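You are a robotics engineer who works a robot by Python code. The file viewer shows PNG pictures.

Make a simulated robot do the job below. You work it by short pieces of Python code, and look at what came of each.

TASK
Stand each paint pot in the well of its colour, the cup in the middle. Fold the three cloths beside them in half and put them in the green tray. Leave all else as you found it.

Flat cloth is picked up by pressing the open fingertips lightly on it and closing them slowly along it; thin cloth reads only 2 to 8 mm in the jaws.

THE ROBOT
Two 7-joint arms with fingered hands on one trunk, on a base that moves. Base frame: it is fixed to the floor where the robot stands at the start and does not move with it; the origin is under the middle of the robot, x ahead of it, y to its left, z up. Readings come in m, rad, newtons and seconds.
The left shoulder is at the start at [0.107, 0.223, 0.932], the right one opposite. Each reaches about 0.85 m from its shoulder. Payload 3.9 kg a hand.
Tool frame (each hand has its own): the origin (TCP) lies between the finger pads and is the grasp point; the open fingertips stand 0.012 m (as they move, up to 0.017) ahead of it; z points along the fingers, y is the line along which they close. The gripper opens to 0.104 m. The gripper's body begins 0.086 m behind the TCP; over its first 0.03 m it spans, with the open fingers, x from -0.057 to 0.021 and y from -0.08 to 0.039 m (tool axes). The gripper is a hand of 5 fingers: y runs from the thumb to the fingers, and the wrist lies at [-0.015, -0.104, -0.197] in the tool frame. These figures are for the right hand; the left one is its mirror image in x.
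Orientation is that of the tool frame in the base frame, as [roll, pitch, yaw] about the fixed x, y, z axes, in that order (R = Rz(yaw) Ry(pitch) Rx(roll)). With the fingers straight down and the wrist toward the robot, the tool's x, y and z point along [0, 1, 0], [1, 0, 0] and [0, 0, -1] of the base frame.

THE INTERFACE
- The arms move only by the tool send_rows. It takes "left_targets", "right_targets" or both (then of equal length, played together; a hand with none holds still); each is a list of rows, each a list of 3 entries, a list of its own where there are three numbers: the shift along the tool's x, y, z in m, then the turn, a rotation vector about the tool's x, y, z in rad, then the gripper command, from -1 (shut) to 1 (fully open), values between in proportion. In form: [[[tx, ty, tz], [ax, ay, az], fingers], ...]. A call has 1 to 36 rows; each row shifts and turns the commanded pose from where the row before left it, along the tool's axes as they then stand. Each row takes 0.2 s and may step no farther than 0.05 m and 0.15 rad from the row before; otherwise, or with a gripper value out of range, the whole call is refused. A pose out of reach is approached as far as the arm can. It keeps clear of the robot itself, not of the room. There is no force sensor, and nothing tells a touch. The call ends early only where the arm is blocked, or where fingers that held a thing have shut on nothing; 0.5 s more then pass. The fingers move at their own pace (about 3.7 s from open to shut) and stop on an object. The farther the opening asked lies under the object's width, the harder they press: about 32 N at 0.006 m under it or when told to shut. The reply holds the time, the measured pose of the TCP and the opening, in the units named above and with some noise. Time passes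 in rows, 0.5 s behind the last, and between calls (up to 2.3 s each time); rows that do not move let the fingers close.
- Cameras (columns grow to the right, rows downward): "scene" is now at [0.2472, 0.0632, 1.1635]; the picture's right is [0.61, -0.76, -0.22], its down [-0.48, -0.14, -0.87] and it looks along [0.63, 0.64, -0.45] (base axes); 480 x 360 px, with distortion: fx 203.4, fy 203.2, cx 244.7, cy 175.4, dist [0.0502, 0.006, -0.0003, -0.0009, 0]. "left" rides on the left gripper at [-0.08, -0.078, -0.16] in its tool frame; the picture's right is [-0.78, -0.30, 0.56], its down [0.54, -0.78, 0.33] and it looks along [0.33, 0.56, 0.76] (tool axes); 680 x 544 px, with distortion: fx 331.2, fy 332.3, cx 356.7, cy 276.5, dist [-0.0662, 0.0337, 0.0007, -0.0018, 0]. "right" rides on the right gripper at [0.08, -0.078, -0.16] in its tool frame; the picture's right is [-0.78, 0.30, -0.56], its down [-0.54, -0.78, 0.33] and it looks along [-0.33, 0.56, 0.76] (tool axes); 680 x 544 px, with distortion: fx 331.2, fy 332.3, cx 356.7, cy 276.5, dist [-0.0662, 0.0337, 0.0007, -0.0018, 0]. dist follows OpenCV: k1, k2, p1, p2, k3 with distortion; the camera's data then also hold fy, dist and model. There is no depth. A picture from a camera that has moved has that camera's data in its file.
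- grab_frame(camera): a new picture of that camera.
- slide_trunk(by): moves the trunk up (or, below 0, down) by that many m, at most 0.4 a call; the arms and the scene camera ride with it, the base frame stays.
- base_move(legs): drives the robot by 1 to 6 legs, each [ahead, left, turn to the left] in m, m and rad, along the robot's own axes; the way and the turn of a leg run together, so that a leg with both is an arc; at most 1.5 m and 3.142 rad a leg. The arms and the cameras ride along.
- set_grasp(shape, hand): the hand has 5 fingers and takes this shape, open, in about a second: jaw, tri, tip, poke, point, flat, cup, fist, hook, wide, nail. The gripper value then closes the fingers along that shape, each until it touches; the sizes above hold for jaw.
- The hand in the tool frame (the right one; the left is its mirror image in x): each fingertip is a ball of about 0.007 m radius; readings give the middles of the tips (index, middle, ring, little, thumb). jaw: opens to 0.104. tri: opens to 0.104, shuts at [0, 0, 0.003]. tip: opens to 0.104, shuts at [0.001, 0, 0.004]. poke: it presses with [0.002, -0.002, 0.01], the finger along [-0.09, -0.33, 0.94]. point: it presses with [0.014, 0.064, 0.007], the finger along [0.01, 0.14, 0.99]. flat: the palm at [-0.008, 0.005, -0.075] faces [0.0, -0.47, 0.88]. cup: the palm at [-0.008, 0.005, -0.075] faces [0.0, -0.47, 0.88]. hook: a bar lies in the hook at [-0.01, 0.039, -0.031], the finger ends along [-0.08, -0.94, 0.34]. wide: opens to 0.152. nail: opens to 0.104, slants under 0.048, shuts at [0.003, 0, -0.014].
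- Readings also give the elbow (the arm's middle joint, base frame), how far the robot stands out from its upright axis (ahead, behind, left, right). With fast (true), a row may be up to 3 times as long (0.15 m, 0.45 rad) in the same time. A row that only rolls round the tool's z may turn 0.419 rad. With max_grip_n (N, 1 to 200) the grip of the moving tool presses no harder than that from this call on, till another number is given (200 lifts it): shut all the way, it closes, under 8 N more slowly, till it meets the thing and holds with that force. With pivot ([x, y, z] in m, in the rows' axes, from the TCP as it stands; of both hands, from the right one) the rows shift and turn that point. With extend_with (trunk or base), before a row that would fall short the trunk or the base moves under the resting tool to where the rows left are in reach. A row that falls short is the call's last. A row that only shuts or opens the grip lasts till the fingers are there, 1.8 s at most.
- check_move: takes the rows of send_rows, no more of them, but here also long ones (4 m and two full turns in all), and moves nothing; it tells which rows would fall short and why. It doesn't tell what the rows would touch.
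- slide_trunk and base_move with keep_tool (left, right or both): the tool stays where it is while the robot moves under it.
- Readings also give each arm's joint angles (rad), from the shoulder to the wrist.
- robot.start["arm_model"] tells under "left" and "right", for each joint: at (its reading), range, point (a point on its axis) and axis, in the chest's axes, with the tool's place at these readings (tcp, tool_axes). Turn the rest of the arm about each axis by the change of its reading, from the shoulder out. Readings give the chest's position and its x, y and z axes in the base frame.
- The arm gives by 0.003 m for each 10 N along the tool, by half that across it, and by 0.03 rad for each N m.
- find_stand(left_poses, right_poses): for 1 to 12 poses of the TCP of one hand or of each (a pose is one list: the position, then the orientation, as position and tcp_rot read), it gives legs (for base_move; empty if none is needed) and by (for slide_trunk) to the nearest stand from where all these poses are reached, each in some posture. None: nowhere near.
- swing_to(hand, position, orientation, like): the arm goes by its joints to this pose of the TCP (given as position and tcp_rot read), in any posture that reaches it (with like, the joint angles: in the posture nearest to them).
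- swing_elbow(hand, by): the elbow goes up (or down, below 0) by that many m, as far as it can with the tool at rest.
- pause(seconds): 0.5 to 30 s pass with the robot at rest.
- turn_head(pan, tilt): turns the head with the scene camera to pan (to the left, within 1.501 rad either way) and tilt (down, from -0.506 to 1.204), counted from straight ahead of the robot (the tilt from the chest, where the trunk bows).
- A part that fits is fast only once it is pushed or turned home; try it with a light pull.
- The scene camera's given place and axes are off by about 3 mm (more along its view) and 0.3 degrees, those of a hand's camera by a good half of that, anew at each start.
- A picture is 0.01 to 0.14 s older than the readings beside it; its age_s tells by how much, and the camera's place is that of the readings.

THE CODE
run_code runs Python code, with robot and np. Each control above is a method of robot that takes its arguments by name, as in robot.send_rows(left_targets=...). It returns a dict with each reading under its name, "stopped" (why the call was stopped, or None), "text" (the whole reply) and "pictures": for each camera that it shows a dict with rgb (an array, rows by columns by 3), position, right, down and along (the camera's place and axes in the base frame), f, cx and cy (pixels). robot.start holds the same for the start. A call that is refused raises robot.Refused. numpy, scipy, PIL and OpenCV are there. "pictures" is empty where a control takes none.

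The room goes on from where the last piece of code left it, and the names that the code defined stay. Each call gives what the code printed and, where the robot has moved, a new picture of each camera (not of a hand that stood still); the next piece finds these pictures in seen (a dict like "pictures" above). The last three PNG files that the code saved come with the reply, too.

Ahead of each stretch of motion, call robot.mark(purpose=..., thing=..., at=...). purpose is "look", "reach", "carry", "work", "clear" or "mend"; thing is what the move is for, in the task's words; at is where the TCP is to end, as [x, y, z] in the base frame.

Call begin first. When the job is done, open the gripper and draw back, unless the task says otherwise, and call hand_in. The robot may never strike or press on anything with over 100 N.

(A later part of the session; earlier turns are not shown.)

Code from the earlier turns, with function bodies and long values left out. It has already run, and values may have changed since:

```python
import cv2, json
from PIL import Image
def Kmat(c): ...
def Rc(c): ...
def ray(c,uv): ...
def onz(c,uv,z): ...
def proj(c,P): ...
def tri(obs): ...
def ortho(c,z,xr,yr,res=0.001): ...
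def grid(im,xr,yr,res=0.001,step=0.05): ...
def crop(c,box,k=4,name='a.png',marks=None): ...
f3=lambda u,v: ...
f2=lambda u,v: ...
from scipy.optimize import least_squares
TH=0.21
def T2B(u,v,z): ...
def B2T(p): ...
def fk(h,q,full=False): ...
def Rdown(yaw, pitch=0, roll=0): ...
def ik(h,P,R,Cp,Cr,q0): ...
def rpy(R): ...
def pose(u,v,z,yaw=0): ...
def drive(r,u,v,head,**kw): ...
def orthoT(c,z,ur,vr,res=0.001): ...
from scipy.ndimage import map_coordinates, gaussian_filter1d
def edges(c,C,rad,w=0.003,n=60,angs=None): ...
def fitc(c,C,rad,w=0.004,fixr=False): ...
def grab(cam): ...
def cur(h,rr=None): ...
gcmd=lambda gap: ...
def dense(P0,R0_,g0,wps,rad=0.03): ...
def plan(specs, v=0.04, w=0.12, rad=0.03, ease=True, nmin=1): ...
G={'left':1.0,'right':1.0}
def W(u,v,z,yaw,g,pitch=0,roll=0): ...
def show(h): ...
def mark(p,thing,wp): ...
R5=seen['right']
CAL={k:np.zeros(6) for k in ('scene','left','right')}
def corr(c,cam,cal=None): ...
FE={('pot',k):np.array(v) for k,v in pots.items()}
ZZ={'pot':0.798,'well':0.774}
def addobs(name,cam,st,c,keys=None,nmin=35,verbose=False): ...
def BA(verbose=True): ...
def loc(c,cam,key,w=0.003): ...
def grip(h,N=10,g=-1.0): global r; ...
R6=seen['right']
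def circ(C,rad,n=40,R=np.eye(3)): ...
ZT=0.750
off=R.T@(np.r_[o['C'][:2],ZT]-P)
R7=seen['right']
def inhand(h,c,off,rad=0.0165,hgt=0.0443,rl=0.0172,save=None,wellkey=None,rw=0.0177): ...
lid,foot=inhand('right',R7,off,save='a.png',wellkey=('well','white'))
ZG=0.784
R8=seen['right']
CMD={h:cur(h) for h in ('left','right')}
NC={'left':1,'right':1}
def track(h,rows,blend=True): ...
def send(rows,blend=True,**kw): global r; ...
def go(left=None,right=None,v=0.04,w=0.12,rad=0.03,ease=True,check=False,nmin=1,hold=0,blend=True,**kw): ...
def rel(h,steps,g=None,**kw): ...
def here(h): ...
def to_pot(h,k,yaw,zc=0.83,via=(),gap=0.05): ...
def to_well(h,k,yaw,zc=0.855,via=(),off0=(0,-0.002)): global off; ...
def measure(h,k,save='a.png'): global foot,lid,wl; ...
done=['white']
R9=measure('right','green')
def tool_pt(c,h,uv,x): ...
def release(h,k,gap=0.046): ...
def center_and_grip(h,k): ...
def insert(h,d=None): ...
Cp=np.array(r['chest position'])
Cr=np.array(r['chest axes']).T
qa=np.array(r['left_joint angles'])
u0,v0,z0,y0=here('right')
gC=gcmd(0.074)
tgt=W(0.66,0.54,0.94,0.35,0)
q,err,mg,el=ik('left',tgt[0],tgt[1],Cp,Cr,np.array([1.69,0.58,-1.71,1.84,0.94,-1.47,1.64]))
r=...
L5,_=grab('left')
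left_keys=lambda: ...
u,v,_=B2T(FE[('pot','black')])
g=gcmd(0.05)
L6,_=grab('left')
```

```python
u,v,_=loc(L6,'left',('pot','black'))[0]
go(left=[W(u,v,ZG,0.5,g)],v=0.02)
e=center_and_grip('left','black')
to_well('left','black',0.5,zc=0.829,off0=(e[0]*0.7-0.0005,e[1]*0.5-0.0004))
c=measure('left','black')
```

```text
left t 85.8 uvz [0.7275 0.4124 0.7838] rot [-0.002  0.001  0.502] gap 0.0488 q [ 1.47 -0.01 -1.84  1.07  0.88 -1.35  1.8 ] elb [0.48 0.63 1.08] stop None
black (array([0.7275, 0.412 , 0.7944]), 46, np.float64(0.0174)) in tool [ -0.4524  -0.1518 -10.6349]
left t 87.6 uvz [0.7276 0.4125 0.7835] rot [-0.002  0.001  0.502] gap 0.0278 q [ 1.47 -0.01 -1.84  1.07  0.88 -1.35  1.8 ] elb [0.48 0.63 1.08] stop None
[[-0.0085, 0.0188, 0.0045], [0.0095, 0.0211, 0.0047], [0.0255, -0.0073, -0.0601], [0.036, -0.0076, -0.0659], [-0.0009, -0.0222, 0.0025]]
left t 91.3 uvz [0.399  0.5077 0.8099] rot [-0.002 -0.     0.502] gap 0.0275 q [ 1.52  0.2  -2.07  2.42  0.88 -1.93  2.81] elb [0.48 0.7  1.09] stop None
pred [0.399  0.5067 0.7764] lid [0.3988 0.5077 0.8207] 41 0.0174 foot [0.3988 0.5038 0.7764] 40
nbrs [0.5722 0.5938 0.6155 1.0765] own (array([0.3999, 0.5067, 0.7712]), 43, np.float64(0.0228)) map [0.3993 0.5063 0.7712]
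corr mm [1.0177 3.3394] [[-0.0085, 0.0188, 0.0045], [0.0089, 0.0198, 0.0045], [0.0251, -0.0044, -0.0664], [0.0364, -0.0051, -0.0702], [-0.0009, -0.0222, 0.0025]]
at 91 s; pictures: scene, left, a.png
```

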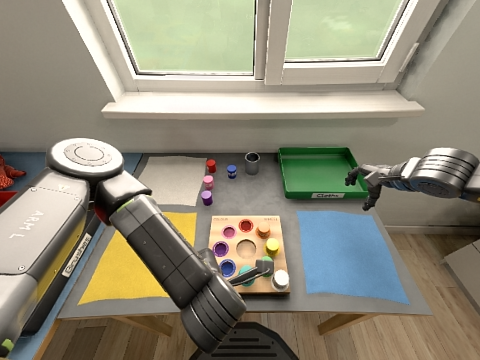

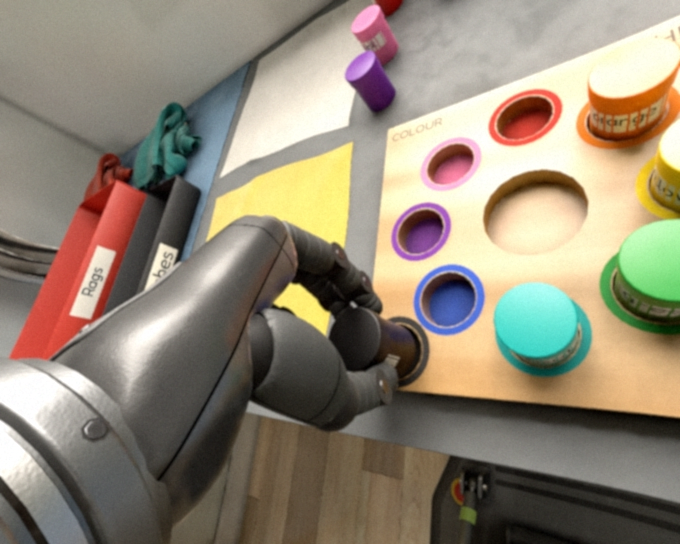

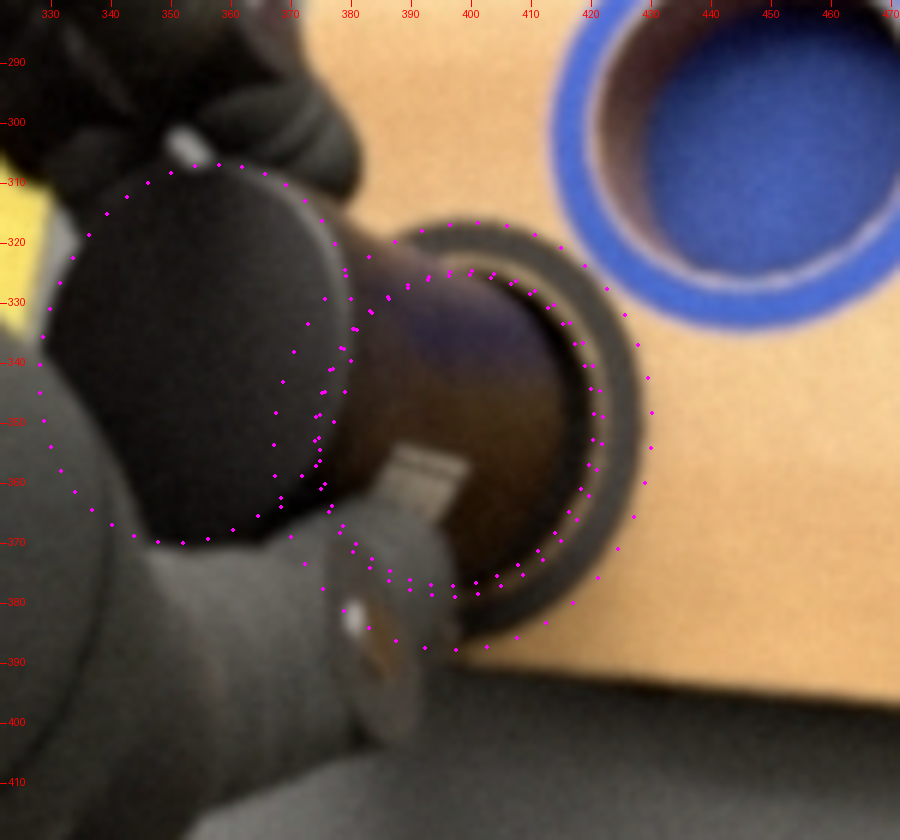

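```python
def footfit(h,c,B,Wc,rad=0.0165,rw=0.0177,ww=0.003):
    c=corr(c,h);d=c['position']-B;a0=np.arctan2(d[1],d[0]);sg=1 if h=='right' else -1
    a=a0+sg*np.linspace(-1.3,0.8,40);D=np.c_[np.cos(a),np.sin(a),0*a];rs=np.arange(rad-ww,rad+ww,0.0001)
    uv=proj(c,(B+D[:,None]*rs[None,:,None]).reshape(-1,3))
    val=np.stack([map_coordinates(cv2.GaussianBlur(c['rgb'][...,k].astype(float),(0,0),0.6),[uv[:,1],uv[:,0]],order=3) for k in range(3)],-1).reshape(len(a),len(rs),3)
    g=np.linalg.norm(gaussian_filter1d(val,3,axis=1,order=1,mode='nearest'),axis=2)
    inside=(np.linalg.norm(onz(c,uv,Wc[2])[:,:2]-Wc[:2],axis=1)<rw-0.0016).reshape(g.shape)
    Q=[];uv=uv.reshape(len(a),len(rs),2)
    for j in range(len(a)):
        n=inside[j].sum()
        if n<8: continue
        i=g[j,:n].argmax()
        if 2<i<n-2: Q.append(uv[j,i])
    if len(Q)<8: return None,len(Q)
    Q=onz(c,np.array(Q),B[2])
    f=lambda p:np.r_[(np.linalg.norm(Q[:,:2]-p,axis=1)-rad)*1000,(p-B[:2])*150]
    ob=least_squares(f,B[:2],loss='cauchy',f_scale=0.3,x_scale=0.001)
    return np.r_[ob.x,B[2]],int((abs(f(ob.x))<0.4).sum())
def measure(h,k,save='a.png'):
    global lid,foot,wl
    c,_=grab(h);cc=corr(c,h);P,R=cur(h);B=P+R@off
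    o=fitc(cc,B+[0,0,0.0443],0.0172,0.003);lid=o['C']
    ds=[]
    for kk in FE:
        if kk[0]=='well' and kk[1] not in done:
            o2=loc(c,h,kk,0.0025)
            if o2 and o2[1]>38 and abs(o2[2]-0.0233)<0.0007 and np.linalg.norm(FE[kk]-FE[('well',k)])<0.1: ds.append(o2[0]-B2T(FE[kk]))
    wl=B2T(FE[('well',k)])+(np.median(ds,0) if ds else 0)
    B2=np.r_[lid[:2],B[2]]
    foot,n=footfit(h,c,B2,T2B(*wl))
    if foot is None or n<12: foot=B2
    print('pred',B2T(B),'lid',B2T(lid),o['n'],'foot',B2T(foot),n,'well',wl,len(ds),'corr mm',(wl-B2T(foot))[:2]*1000)
    x,y=proj(cc,B).astype(int);d=dict(cc);d['rgb']=(255*(cc['rgb']/255.)**0.7).astype('uint8')
    crop(d,(x-70,y-70,x+70,y+60),6,save,np.concatenate([proj(cc,circ(lid,0.0172)),proj(cc,circ(foot,0.0165)),proj(cc,circ(T2B(*wl),0.0232))]))
    return c
c=measure('left','black')
```

```text
pred [0.399  0.5067 0.7764] lid [0.3992 0.5075 0.8207] 39 foot [0.3994 0.5076 0.7764] 29 well [0.3998 0.5074 0.7712] 3 corr mm [ 0.3655 -0.2734]
at 91 s; pictures: a.png
```

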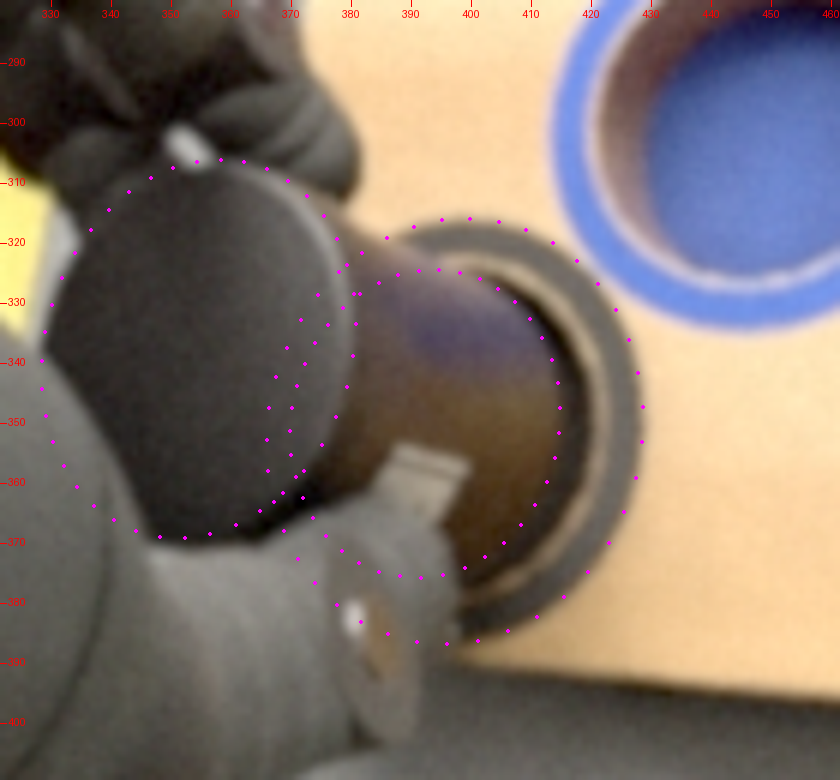

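```python
c=insert('left')
release('left','black')
to_pot('left','blue',0.15,zc=0.834)
e=center_and_grip('left','blue')
to_well('left','blue',0.25,zc=0.84,off0=(e[0]*0.7,e[1]*0.5-0.0002))
c=measure('left','blue')
```

```text
left t 92.7 uvz [0.3998 0.5067 0.7915] rot [-0.002 -0.     0.5  ] gap 0.0275 q [ 1.49  0.19 -2.12  2.38  0.83 -1.91  2.8 ] elb [0.48 0.7  1.08] stop None
lid [0.3997 0.5066 0.8023] 35 0.017476439331484725 well [0.3998 0.5074 0.7712] cmd z 0.7913465048772577
left t 94.4 uvz [0.3998 0.5067 0.7917] rot [-0.002 -0.     0.502] gap 0.0445 q [ 1.49  0.19 -2.12  2.38  0.83 -1.91  2.8 ] elb [0.48 0.7  1.08] stop None
left t 97.9 uvz [0.7921 0.474  0.7836] rot [0.004 0.002 0.149] gap 0.049 q [ 1.54  0.12 -1.97  0.98  1.03 -0.92  1.37] elb [0.49 0.67 1.1 ] stop None
blue (array([0.7921, 0.474 , 0.7944]), 48, np.float64(0.0174)) in tool [  0.041   -0.0779 -10.8358]
left t 100.4 uvz [0.7921 0.4738 0.7836] rot [0.004 0.002 0.149] gap 0.026 q [ 1.54  0.12 -1.97  0.99  1.03 -0.92  1.37] elb [0.49 0.67 1.1 ] stop None
[[-0.01, 0.0184, 0.0044], [0.0086, 0.0206, 0.0045], [0.0256, -0.0063, -0.0654], [0.0377, -0.0072, -0.0703], [0.0003, -0.0222, 0.0029]]
left t 103.6 uvz [0.4323 0.4729 0.8099] rot [-0.003  0.003  0.244] gap 0.026 q [ 1.6   0.2  -2.08  2.35  0.78 -1.75  2.51] elb [0.49 0.7  1.12] stop None
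pred [0.4319 0.4728 0.7763] lid [0.4327 0.4745 0.8206] 44 foot [0.4324 0.4738 0.7763] 32 well [0.4332 0.4738 0.7712] 1 corr mm [ 0.839 -0.055]
at 104 s; pictures: scene, left, a.png
```

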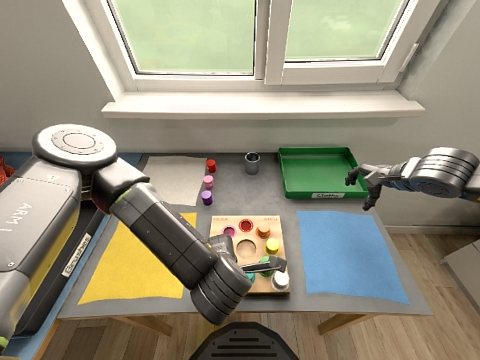

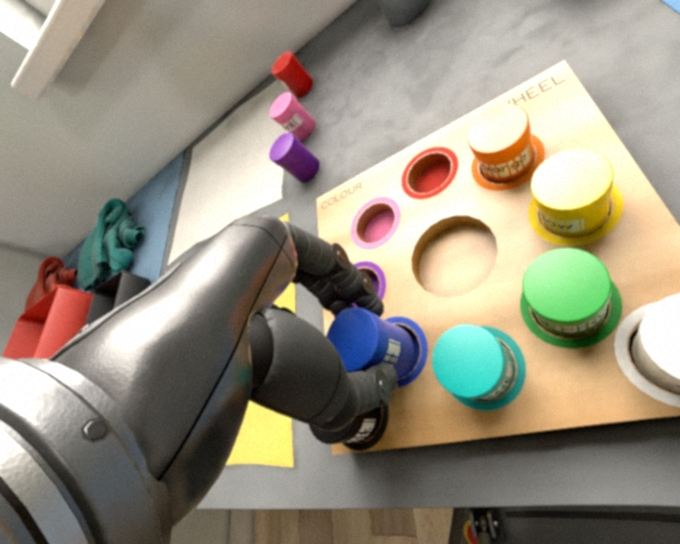

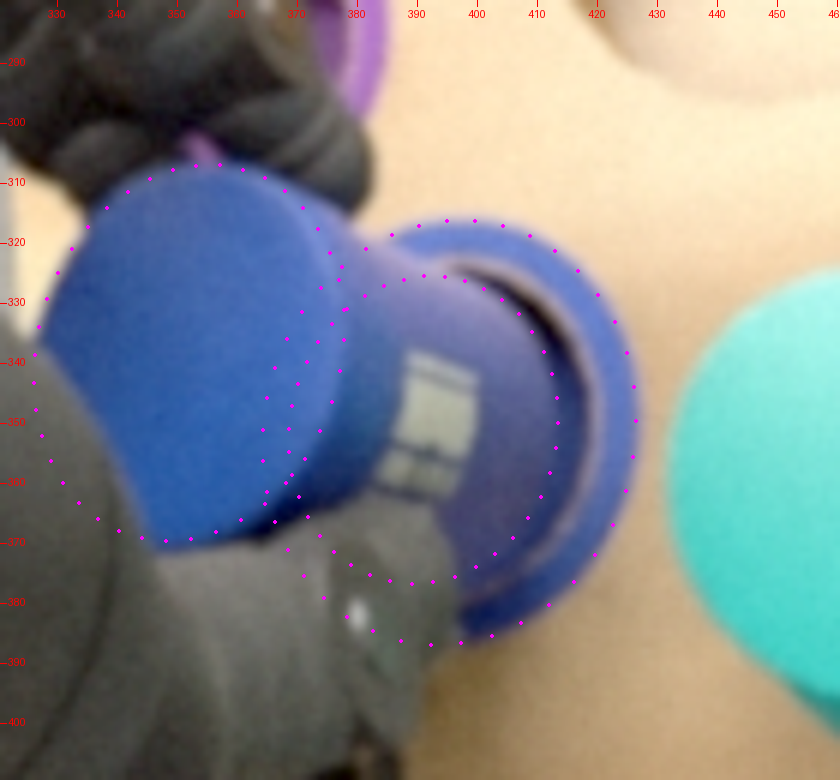

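```python
c=insert('left')
release('left','blue')
to_pot('left','purple',-0.5,zc=0.836)
e=center_and_grip('left','purple')
to_well('left','purple',-0.5,zc=0.835,off0=(e[0]*0.7+0.0005,e[1]*0.5+0.0002))
c=measure('left','purple')
```

```text
left t 104.9 uvz [0.4333 0.4734 0.7922] rot [-0.003  0.003  0.244] gap 0.026 q [ 1.57  0.2  -2.12  2.31  0.72 -1.74  2.51] elb [0.49 0.7  1.1 ] stop None
lid [0.4341 0.4748 0.8029] 47 0.01744794889462835 well [0.4332 0.4738 0.7712] cmd z 0.7915243335700171
left t 106.6 uvz [0.4334 0.4733 0.7926] rot [-0.003  0.003  0.244] gap 0.0457 q [ 1.57  0.2  -2.12  2.31  0.72 -1.74  2.51] elb [0.49 0.7  1.1 ] stop None
left t 109.4 uvz [0.6652 0.5561 0.7843] rot [-0.003  0.003 -0.503] gap 0.049 q [ 1.7   0.64 -2.16  1.69  0.9  -0.54  1.04] elb [0.44 0.83 1.14] stop None
purple (array([0.6654, 0.5564, 0.7944]), 50, np.float64(0.0174)) in tool [  0.3084  -0.065  -10.1365]
left t 111.1 uvz [0.6655 0.5562 0.7845] rot [-0.003  0.003 -0.502] gap 0.0257 q [ 1.7   0.64 -2.16  1.7   0.89 -0.54  1.04] elb [0.44 0.83 1.14] stop None
[[-0.0094, 0.0187, 0.0053], [0.0084, 0.0198, 0.0035], [0.025, -0.0073, -0.06], [0.0359, -0.0078, -0.0662], [-0.0008, -0.0221, 0.0027]]
left t 113.5 uvz [0.4843 0.4935 0.8111] rot [-0.     0.002 -0.503] gap 0.0253 q [ 1.64  0.65 -2.1   2.33  0.48 -1.09  1.56] elb [0.43 0.83 1.13] stop None
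pred [0.4848 0.4941 0.7766] lid [0.4857 0.4931 0.8209] 41 foot [0.4845 0.4939 0.7766] 18 well [0.4853 0.4952 0.7712] 1 corr mm [0.7718 1.279 ]
at 113 s; pictures: scene, left, a.png
```

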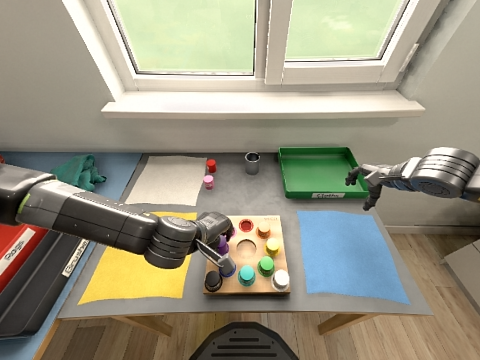

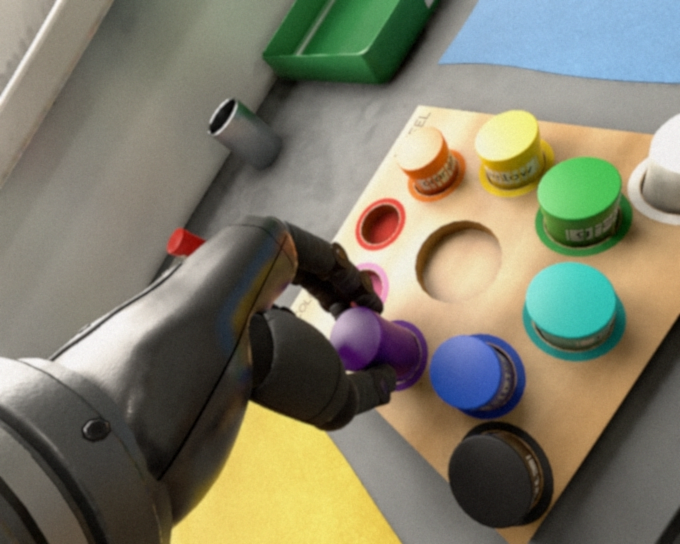

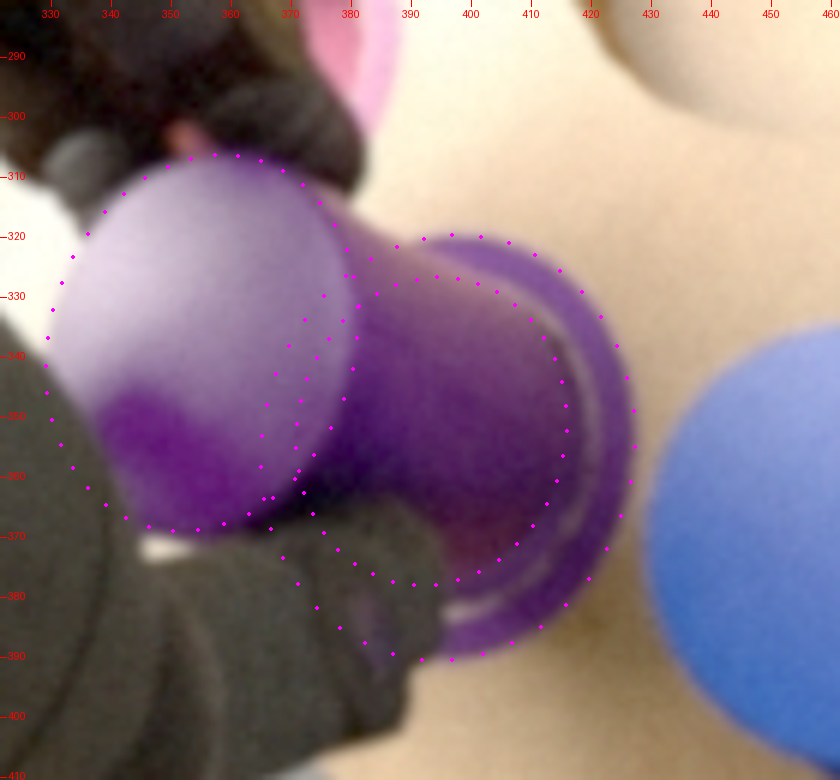

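```python
c=insert('left',np.array([0.0004,0.0015]))
release('left','purple')
to_pot('left','pink',0.3,zc=0.836)
e=center_and_grip('left','pink')
to_well('left','pink',0.45,zc=0.835,off0=(e[0]*0.7+0.0003,e[1]*0.5+0.0002))
c=measure('left','pink')
```

```text
left t 114.9 uvz [0.485  0.4954 0.7929] rot [-0.001  0.004 -0.502] gap 0.0253 q [ 1.58  0.65 -2.11  2.3   0.43 -1.08  1.56] elb [0.43 0.84 1.11] stop None
lid [0.4866 0.4956 0.8027] 47 0.017343273332175082 well [0.4853 0.4952 0.7712] cmd z 0.7921756415711345
left t 116.6 uvz [0.4846 0.4955 0.7921] rot [-0.     0.002 -0.502] gap 0.046 q [ 1.58  0.65 -2.11  2.3   0.43 -1.08  1.57] elb [0.43 0.84 1.11] stop None
left t 119.4 uvz [0.7364 0.5586 0.7838] rot [-0.001  0.004  0.298] gap 0.0488 q [ 1.57  0.41 -1.97  1.4   0.86 -1.07  1.65] elb [0.47 0.77 1.11] stop None
pink (array([0.7371, 0.5584, 0.7944]), 51, np.float64(0.0176)) in tool [ -0.3524   0.6069 -10.6382]
left t 121.2 uvz [0.7363 0.5585 0.7838] rot [-0.001  0.004  0.298] gap 0.0267 q [ 1.57  0.41 -1.98  1.41  0.86 -1.07  1.65] elb [0.47 0.77 1.11] stop None
[[-0.0089, 0.0196, 0.0045], [0.0084, 0.0211, 0.0039], [0.0248, -0.0066, -0.0601], [0.0366, -0.0065, -0.0666], [0.0006, -0.0212, 0.0033]]
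left t 123.7 uvz [0.5367 0.4728 0.8101] rot [-0.     0.002  0.448] gap 0.026 q [ 1.59  0.28 -1.96  2.03  0.85 -1.66  2.31] elb [0.48 0.72 1.11] stop None
pred [0.537  0.4731 0.7763] lid [0.5362 0.4754 0.8206] 46 foot [0.5359 0.474  0.7763] 33 well [0.5378 0.4734 0.7712] 2 corr mm [ 1.9565 -0.525 ]
at 124 s; pictures: scene, left, a.png
```

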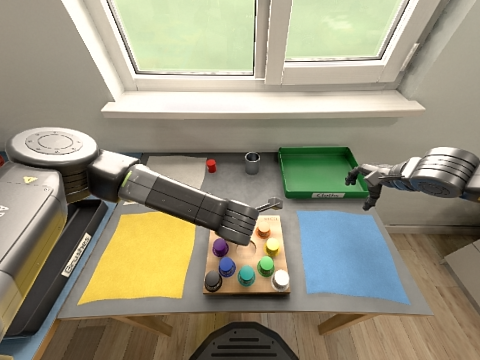

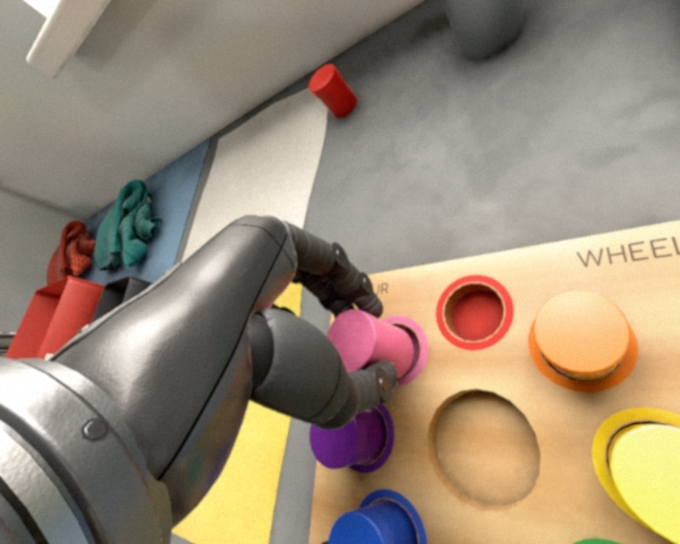

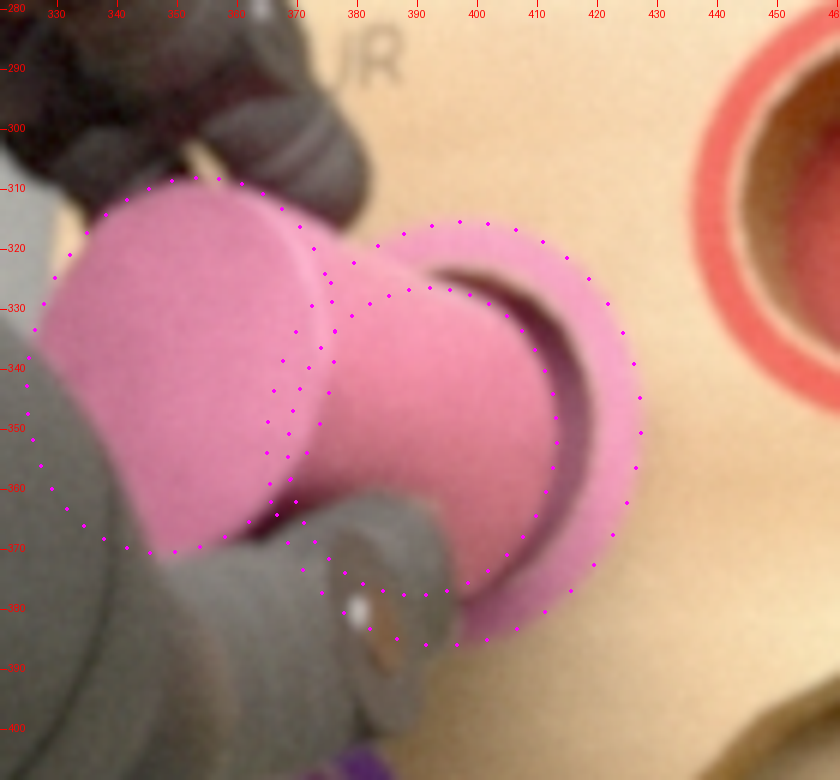

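```python
c=insert('left',np.array([0.0018,-0.0008]))
release('left','pink')
to_pot('left','red',0.0,zc=0.832)
e=center_and_grip('left','red')
to_well('left','red',0.0,zc=0.842,off0=(e[0]*0.7+0.0003,e[1]*0.5+0.0))
c=measure('left','red')
```

```text
left t 125.3 uvz [0.5391 0.4716 0.793 ] rot [ 0.    -0.     0.448] gap 0.0248 q [ 1.55  0.27 -1.98  1.99  0.81 -1.64  2.32] elb [0.48 0.72 1.1 ] stop None
lid [0.5384 0.4735 0.8035] 47 0.0172163126289174 well [0.5378 0.4734 0.7712] cmd z 0.7917261775446325
left t 127.0 uvz [0.539  0.4718 0.7921] rot [-0.001  0.004  0.448] gap 0.0455 q [ 1.55  0.27 -1.98  1.99  0.81 -1.64  2.32] elb [0.48 0.72 1.1 ] stop None
left t 130.2 uvz [0.8221 0.5571 0.7849] rot [ 0.004 -0.001  0.001] gap 0.049 q [ 1.52  0.29 -1.93  0.94  1.14 -0.74  1.  ] elb [0.48 0.73 1.09] stop None
red (array([0.8224, 0.5573, 0.7944]), 47, np.float64(0.0175)) in tool [ 0.264   0.2946 -9.5345]
left t 131.9 uvz [0.822  0.5574 0.7848] rot [ 0.002 -0.001  0.001] gap 0.0253 q [ 1.52  0.29 -1.93  0.94  1.13 -0.74  1.  ] elb [0.48 0.73 1.09] stop None
[[-0.0085, 0.0189, 0.0037], [0.0082, 0.0198, 0.0045], [0.0246, -0.0064, -0.0599], [0.0363, -0.0073, -0.0663], [-0.0004, -0.0228, 0.0038]]
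left t 135.0 uvz [0.5602 0.4209 0.8109] rot [ 0.005 -0.003  0.003] gap 0.0265 q [ 1.62  0.26 -1.98  1.96  0.74 -1.38  1.94] elb [0.48 0.72 1.12] stop None
pred [0.5605 0.4215 0.7761] lid [0.561  0.4221 0.8204] 46 foot [0.56   0.421  0.7761] 31 well [0.5595 0.4213 0.7712] 1 corr mm [-0.4914  0.3163]
at 135 s; pictures: scene, left, a.png
```

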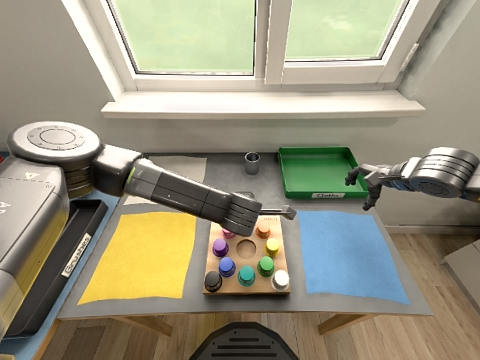

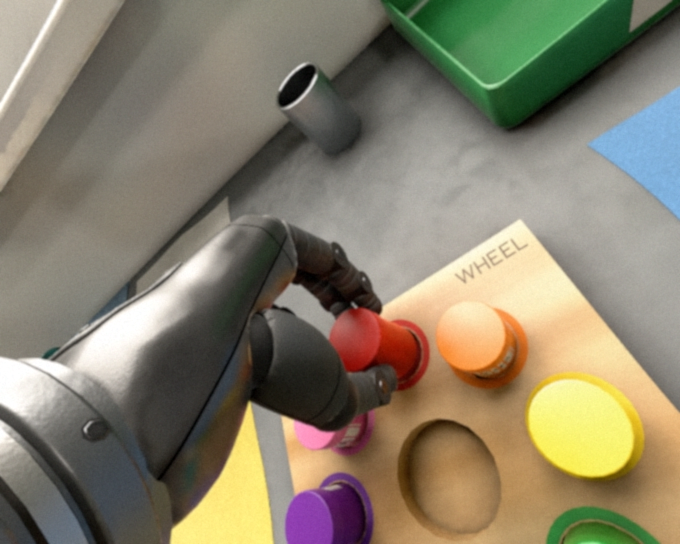

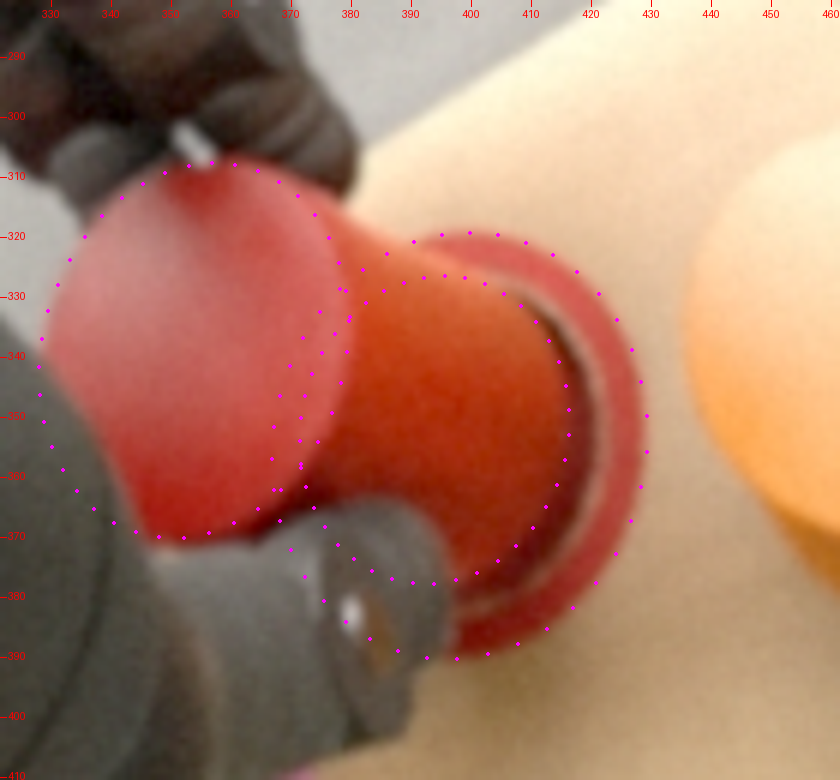

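```python
L9=c
c=insert('left')
release('left','red')
Pc,e_=tri([(corr(R6,'right'),(405,100)),(corr(L6,'left'),(404,188)),(corr(L5,'left'),(584,151)),(corr(R5,'right'),(376,133)),(corr(R8,'right'),(323,36))]);print(B2T(Pc),e_)
for n,cam,cc in [('R5','right',R5),('R6','right',R6),('R8','right',R8),('L5','left',L5),('L6','left',L6)]:
    o=fitc(corr(cc,cam),Pc,0.0275,0.002);print(n,B2T(o['C']),o['r'],o['n'])
FEc=np.mean([FE[('well',k)] for k in ('red','teal','blue','orange','green','pink')],0)
for n,cam,cc in [('R7','right',R7),('R9','right',R9),('L9','left',L9)]:
    o=fitc(corr(cc,cam),FEc,0.0285,0.003);print(n,B2T(o['C']),o['r'],o['n'])
cc=corr(L6,'left');I1=crop(cc,(350,135,495,285),5,None,np.r_[proj(cc,circ(Pc,0.027)),proj(cc,circ(np.r_[Pc[:2],ZT],0.027))])
cc=corr(R6,'right');I2=crop(cc,(315,55,450,205),5,None,np.r_[proj(cc,circ(Pc,0.027)),proj(cc,circ(np.r_[Pc[:2],ZT],0.027))])
Image.fromarray(np.hstack([np.array(I1),np.array(I2)])).save('a.png')
```

```text
left t 136.4 uvz [0.5595 0.4206 0.7935] rot [ 0.005 -0.003  0.001] gap 0.0265 q [ 1.58  0.24 -2.01  1.93  0.7  -1.36  1.96] elb [0.48 0.71 1.11] stop None
lid [0.5605 0.4213 0.803 ] 44 0.01729082120479025 well [0.5595 0.4213 0.7712] cmd z 0.7928891140171664
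left t 138.1 uvz [0.5593 0.4209 0.7935] rot [ 0.005 -0.003  0.001] gap 0.0455 q [ 1.58  0.24 -2.01  1.93  0.7  -1.36  1.96] elb [0.48 0.71 1.11] stop None
[0.8225 0.3941 0.8216] [0.2, 1.2, 3.1, 0.7, 3.8]
R5 [0.8231 0.3936 0.8216] 0.026551182206970718 45
R6 [0.8239 0.3931 0.8216] 0.026601272238055383 44
R8 [0.8231 0.3937 0.8216] 0.026523224530459848 45
L5 [0.8218 0.3928 0.8216] 0.02644577743960934 47
L6 [0.8236 0.3937 0.8216] 0.02653232717857956 47
R7 [0.4849 0.4208 0.7712] 0.02909995567134838 60
R9 [0.485  0.421  0.7712] 0.029093143187114257 60
L9 [0.4853 0.4211 0.7712] 0.02909773406511156 59
at 138 s; pictures: scene, left, a.png
```

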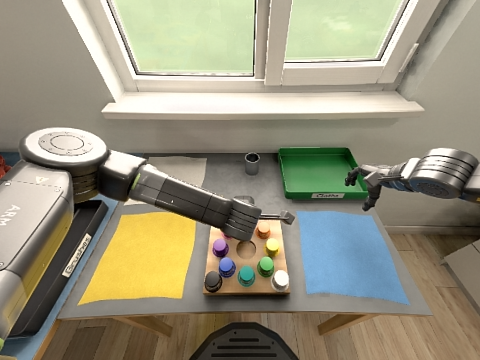

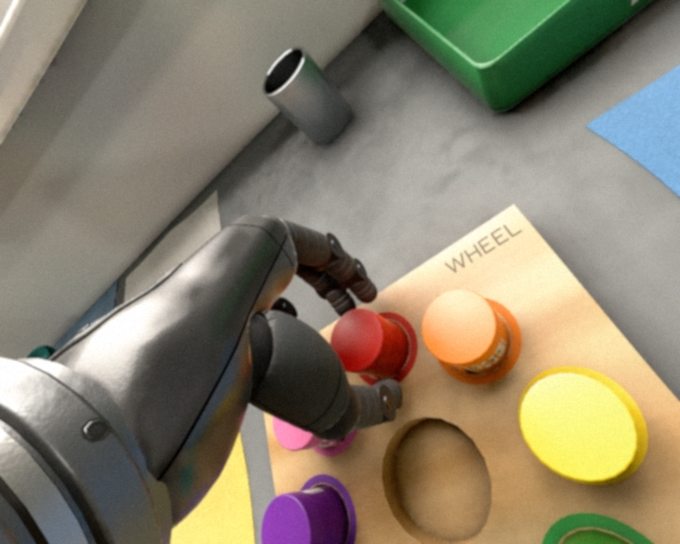

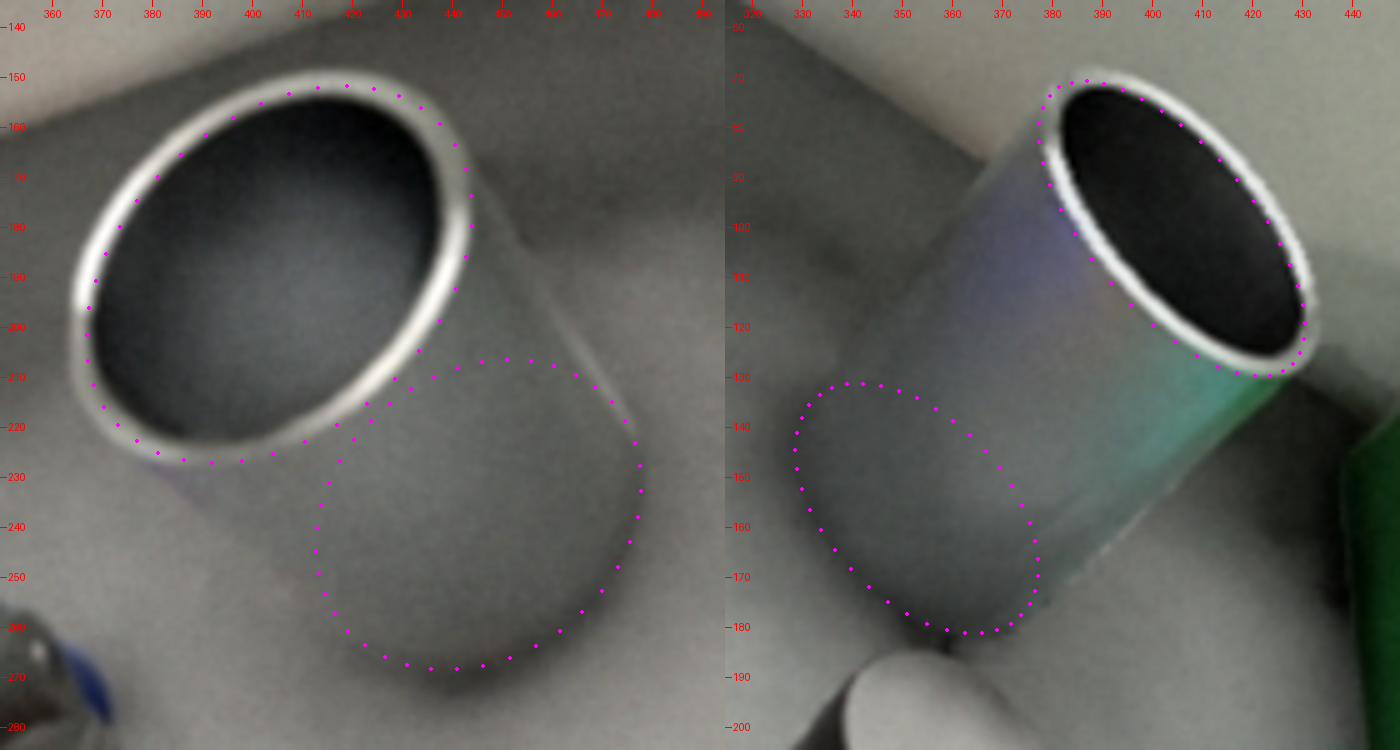

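```python
cu,cv=0.8228,0.3938
for h,yaws in (('left',(-0.3,-0.15,0.0)),('right',(0.2,))):
  for yaw in yaws:
    u0,v0,z0,y0=here(h)
    go(**{h:[W(u0,v0,0.85,y0,0),W(cu,cv,0.86,yaw,0),W(cu,cv,0.813,yaw,0),W(cu,cv,0.85,yaw,0),W(0.68,0.41,0.89,yaw,0),W(0.485,0.421,0.89,yaw,0),W(0.485,0.421,0.82,yaw,0)]},check=True)
```

```text
21 every row is in reach
left 
21 every row is in reach
left 
21 every row is in reach
left 
23 right hand would fall short: row 19, 20, 21, 22, 23 (row 19: the arm would meet the other arm; short by 0.01 m and 0.0 rad; the last pose is in reach with the trunk moved by 0.05 m; with extend_with the robot looks for a place from which the rows are in reach)
right
at 138 s; pictures: scene
```

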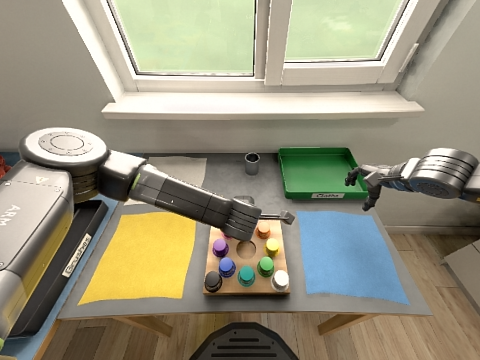

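```python
h='left';yaw=-0.05;u0,v0,z0,y0=here(h);g=gcmd(0.074)
mark('reach','cup',W(cu,cv,0.813,yaw,g))
go(left=[W(u0,v0,0.845,y0,G[h]),W(0.7,0.405,0.858,yaw,g),W(cu,cv,0.858,yaw,g),W(cu,cv,0.813,yaw,g)],rad=0.022,v=0.035)
c,_=grab('left');cc=corr(c,'left');o=fitc(cc,T2B(cu,cv,0.823),0.0265,0.003);P,R=cur(h)
print(B2T(o['C']),o['r'],o['n'],R.T@(o['C']-P))
crop(cc,(280,250,470,430),5,'a.png',np.r_[proj(cc,circ(T2B(cu,cv,0.823),0.0278)),proj(cc,circ(T2B(cu,cv,ZT),0.0275))])
```

```text
left t 140.9 uvz [0.8237 0.3937 0.8139] rot [ 0.002 -0.001 -0.051] gap 0.0752 q [ 1.45 -0.13 -1.7   0.55  1.07 -0.88  0.87] elb [0.48 0.59 1.08] stop None
[0.8221 0.3948 0.823 ] 0.025349435631092234 43 [ 0.001  -0.0017 -0.0091]
at 141 s; pictures: scene, left, a.png
```

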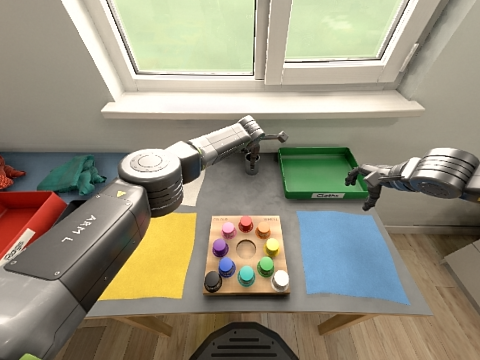

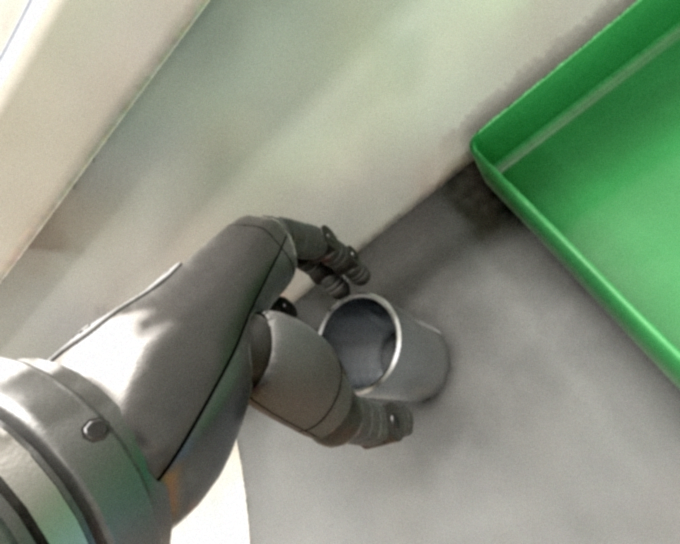

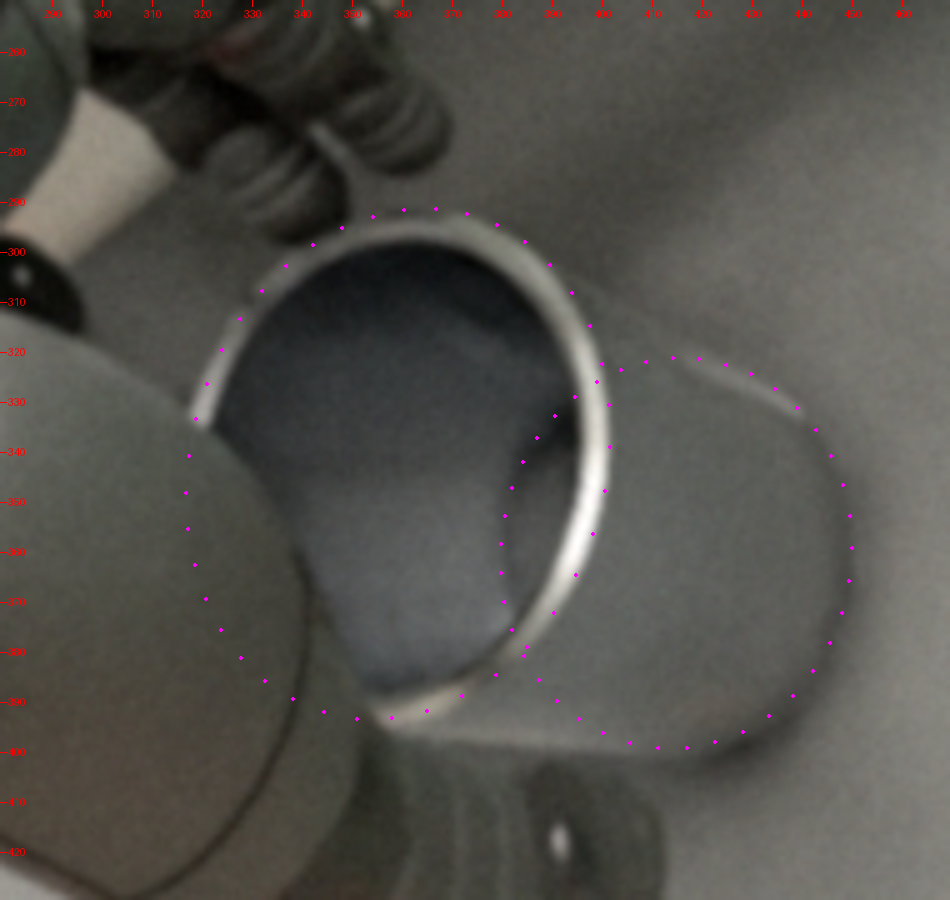

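```python
grip('left',12)
assert 0.04<r['left_finger_gap']<0.06
P,R=cur('left');off=np.array([0.0005,-0.001,P[2]-ZT]);u0,v0,z0,y0=here('left')
mu,mv=0.4851,0.4210
tu,tv,_=B2T(T2B(mu,mv,0)-Rdown(TH+yaw)@np.r_[off[:2],0])
mark('carry','cup',W(tu,tv,0.822,yaw,-1))
go(left=[W(u0,v0,0.845,yaw,-1),W(0.7,0.405,0.888,yaw,-1),W(tu,tv,0.888,yaw,-1),W(tu,tv,ZZ['well']+0.005+off[2],yaw,-1)],rad=0.018,v=0.033)
c,_=grab('left');cc=corr(c,'left');P,R=cur('left');B=P+R@off
o=fitc(cc,B+[0,0,0.073],0.0255,0.003);print('pred',B2T(B),'rim',B2T(o['C']),o['r'],o['n'])
foot,n=footfit('left',c,B,T2B(mu,mv,ZZ['well']),0.0275,0.0291);print(n,None if foot is None else B2T(foot))
crop(cc,(290,260,470,430),6,'a.png',np.r_[proj(cc,circ(B+[0,0,0.073],0.0278)),proj(cc,circ(B,0.0275)),proj(cc,circ(T2B(mu,mv,ZZ['well']),0.0291))])
```

```text
left t 142.9 uvz [0.8237 0.3936 0.8136] rot [ 0.002 -0.001 -0.051] gap 0.0465 q [ 1.45 -0.13 -1.7   0.55  1.07 -0.88  0.87] elb [0.48 0.59 1.08] stop None
[[-0.009, 0.0278, 0.0044], [0.0082, 0.0294, 0.0042], [0.0252, -0.0064, -0.06], [0.0363, -0.0073, -0.0659], [0.0, -0.0353, 0.0036]]
left t 146.3 uvz [0.4857 0.4208 0.8403] rot [ 0.    -0.002 -0.051] gap 0.046 q [ 1.5   0.29 -1.82  2.21  0.68 -1.66  1.94] elb [0.48 0.73 1.09] stop None
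pred [0.4848 0.4213 0.7767] rim [0.4857 0.4226 0.8497] 0.02609705839234712 43
31 [0.4832 0.4213 0.7767]
at 146 s; pictures: scene, left, a.png
```

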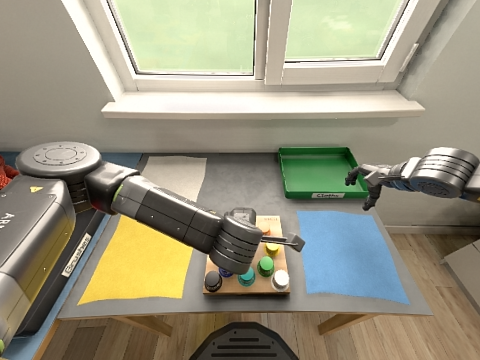

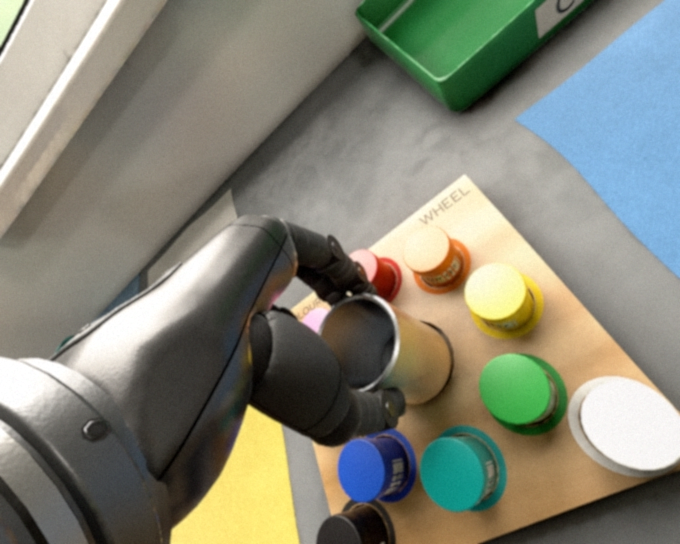

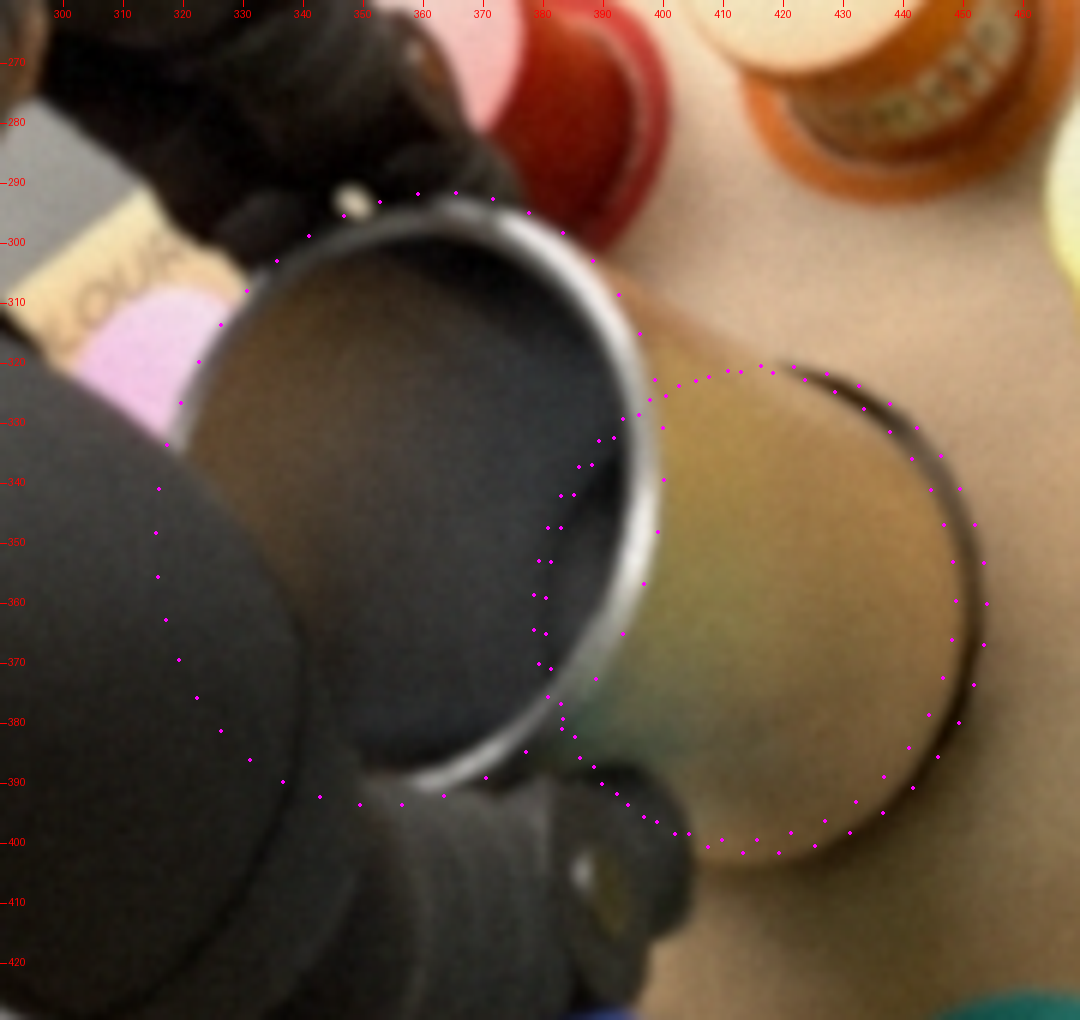

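```python
dz=0.758-B[2]
rel('left',[(0.002,-0.0001,-0.001),(0,0,-0.002),(0,0,-0.004),(0,0,-0.006),(0,0,dz+0.013)])
c,_=grab('left');cc=corr(c,'left');P,R=cur('left');B=P+R@off
o=fitc(cc,B+[0,0,0.073],0.0255,0.003);print('pred',B2T(B),'rim',B2T(o['C']),o['r'],o['n'],CMD['left'][0][2])
```

```text
left t 147.7 uvz [0.4878 0.4206 0.8214] rot [ 0.    -0.002 -0.051] gap 0.046 q [ 1.47  0.28 -1.86  2.18  0.63 -1.63  1.94] elb [0.48 0.72 1.08] stop None
pred [0.4869 0.4211 0.7578] rim [0.4878 0.4224 0.8308] 0.026005090569250898 44 0.8211935972528892
at 148 s; pictures: scene, left
```

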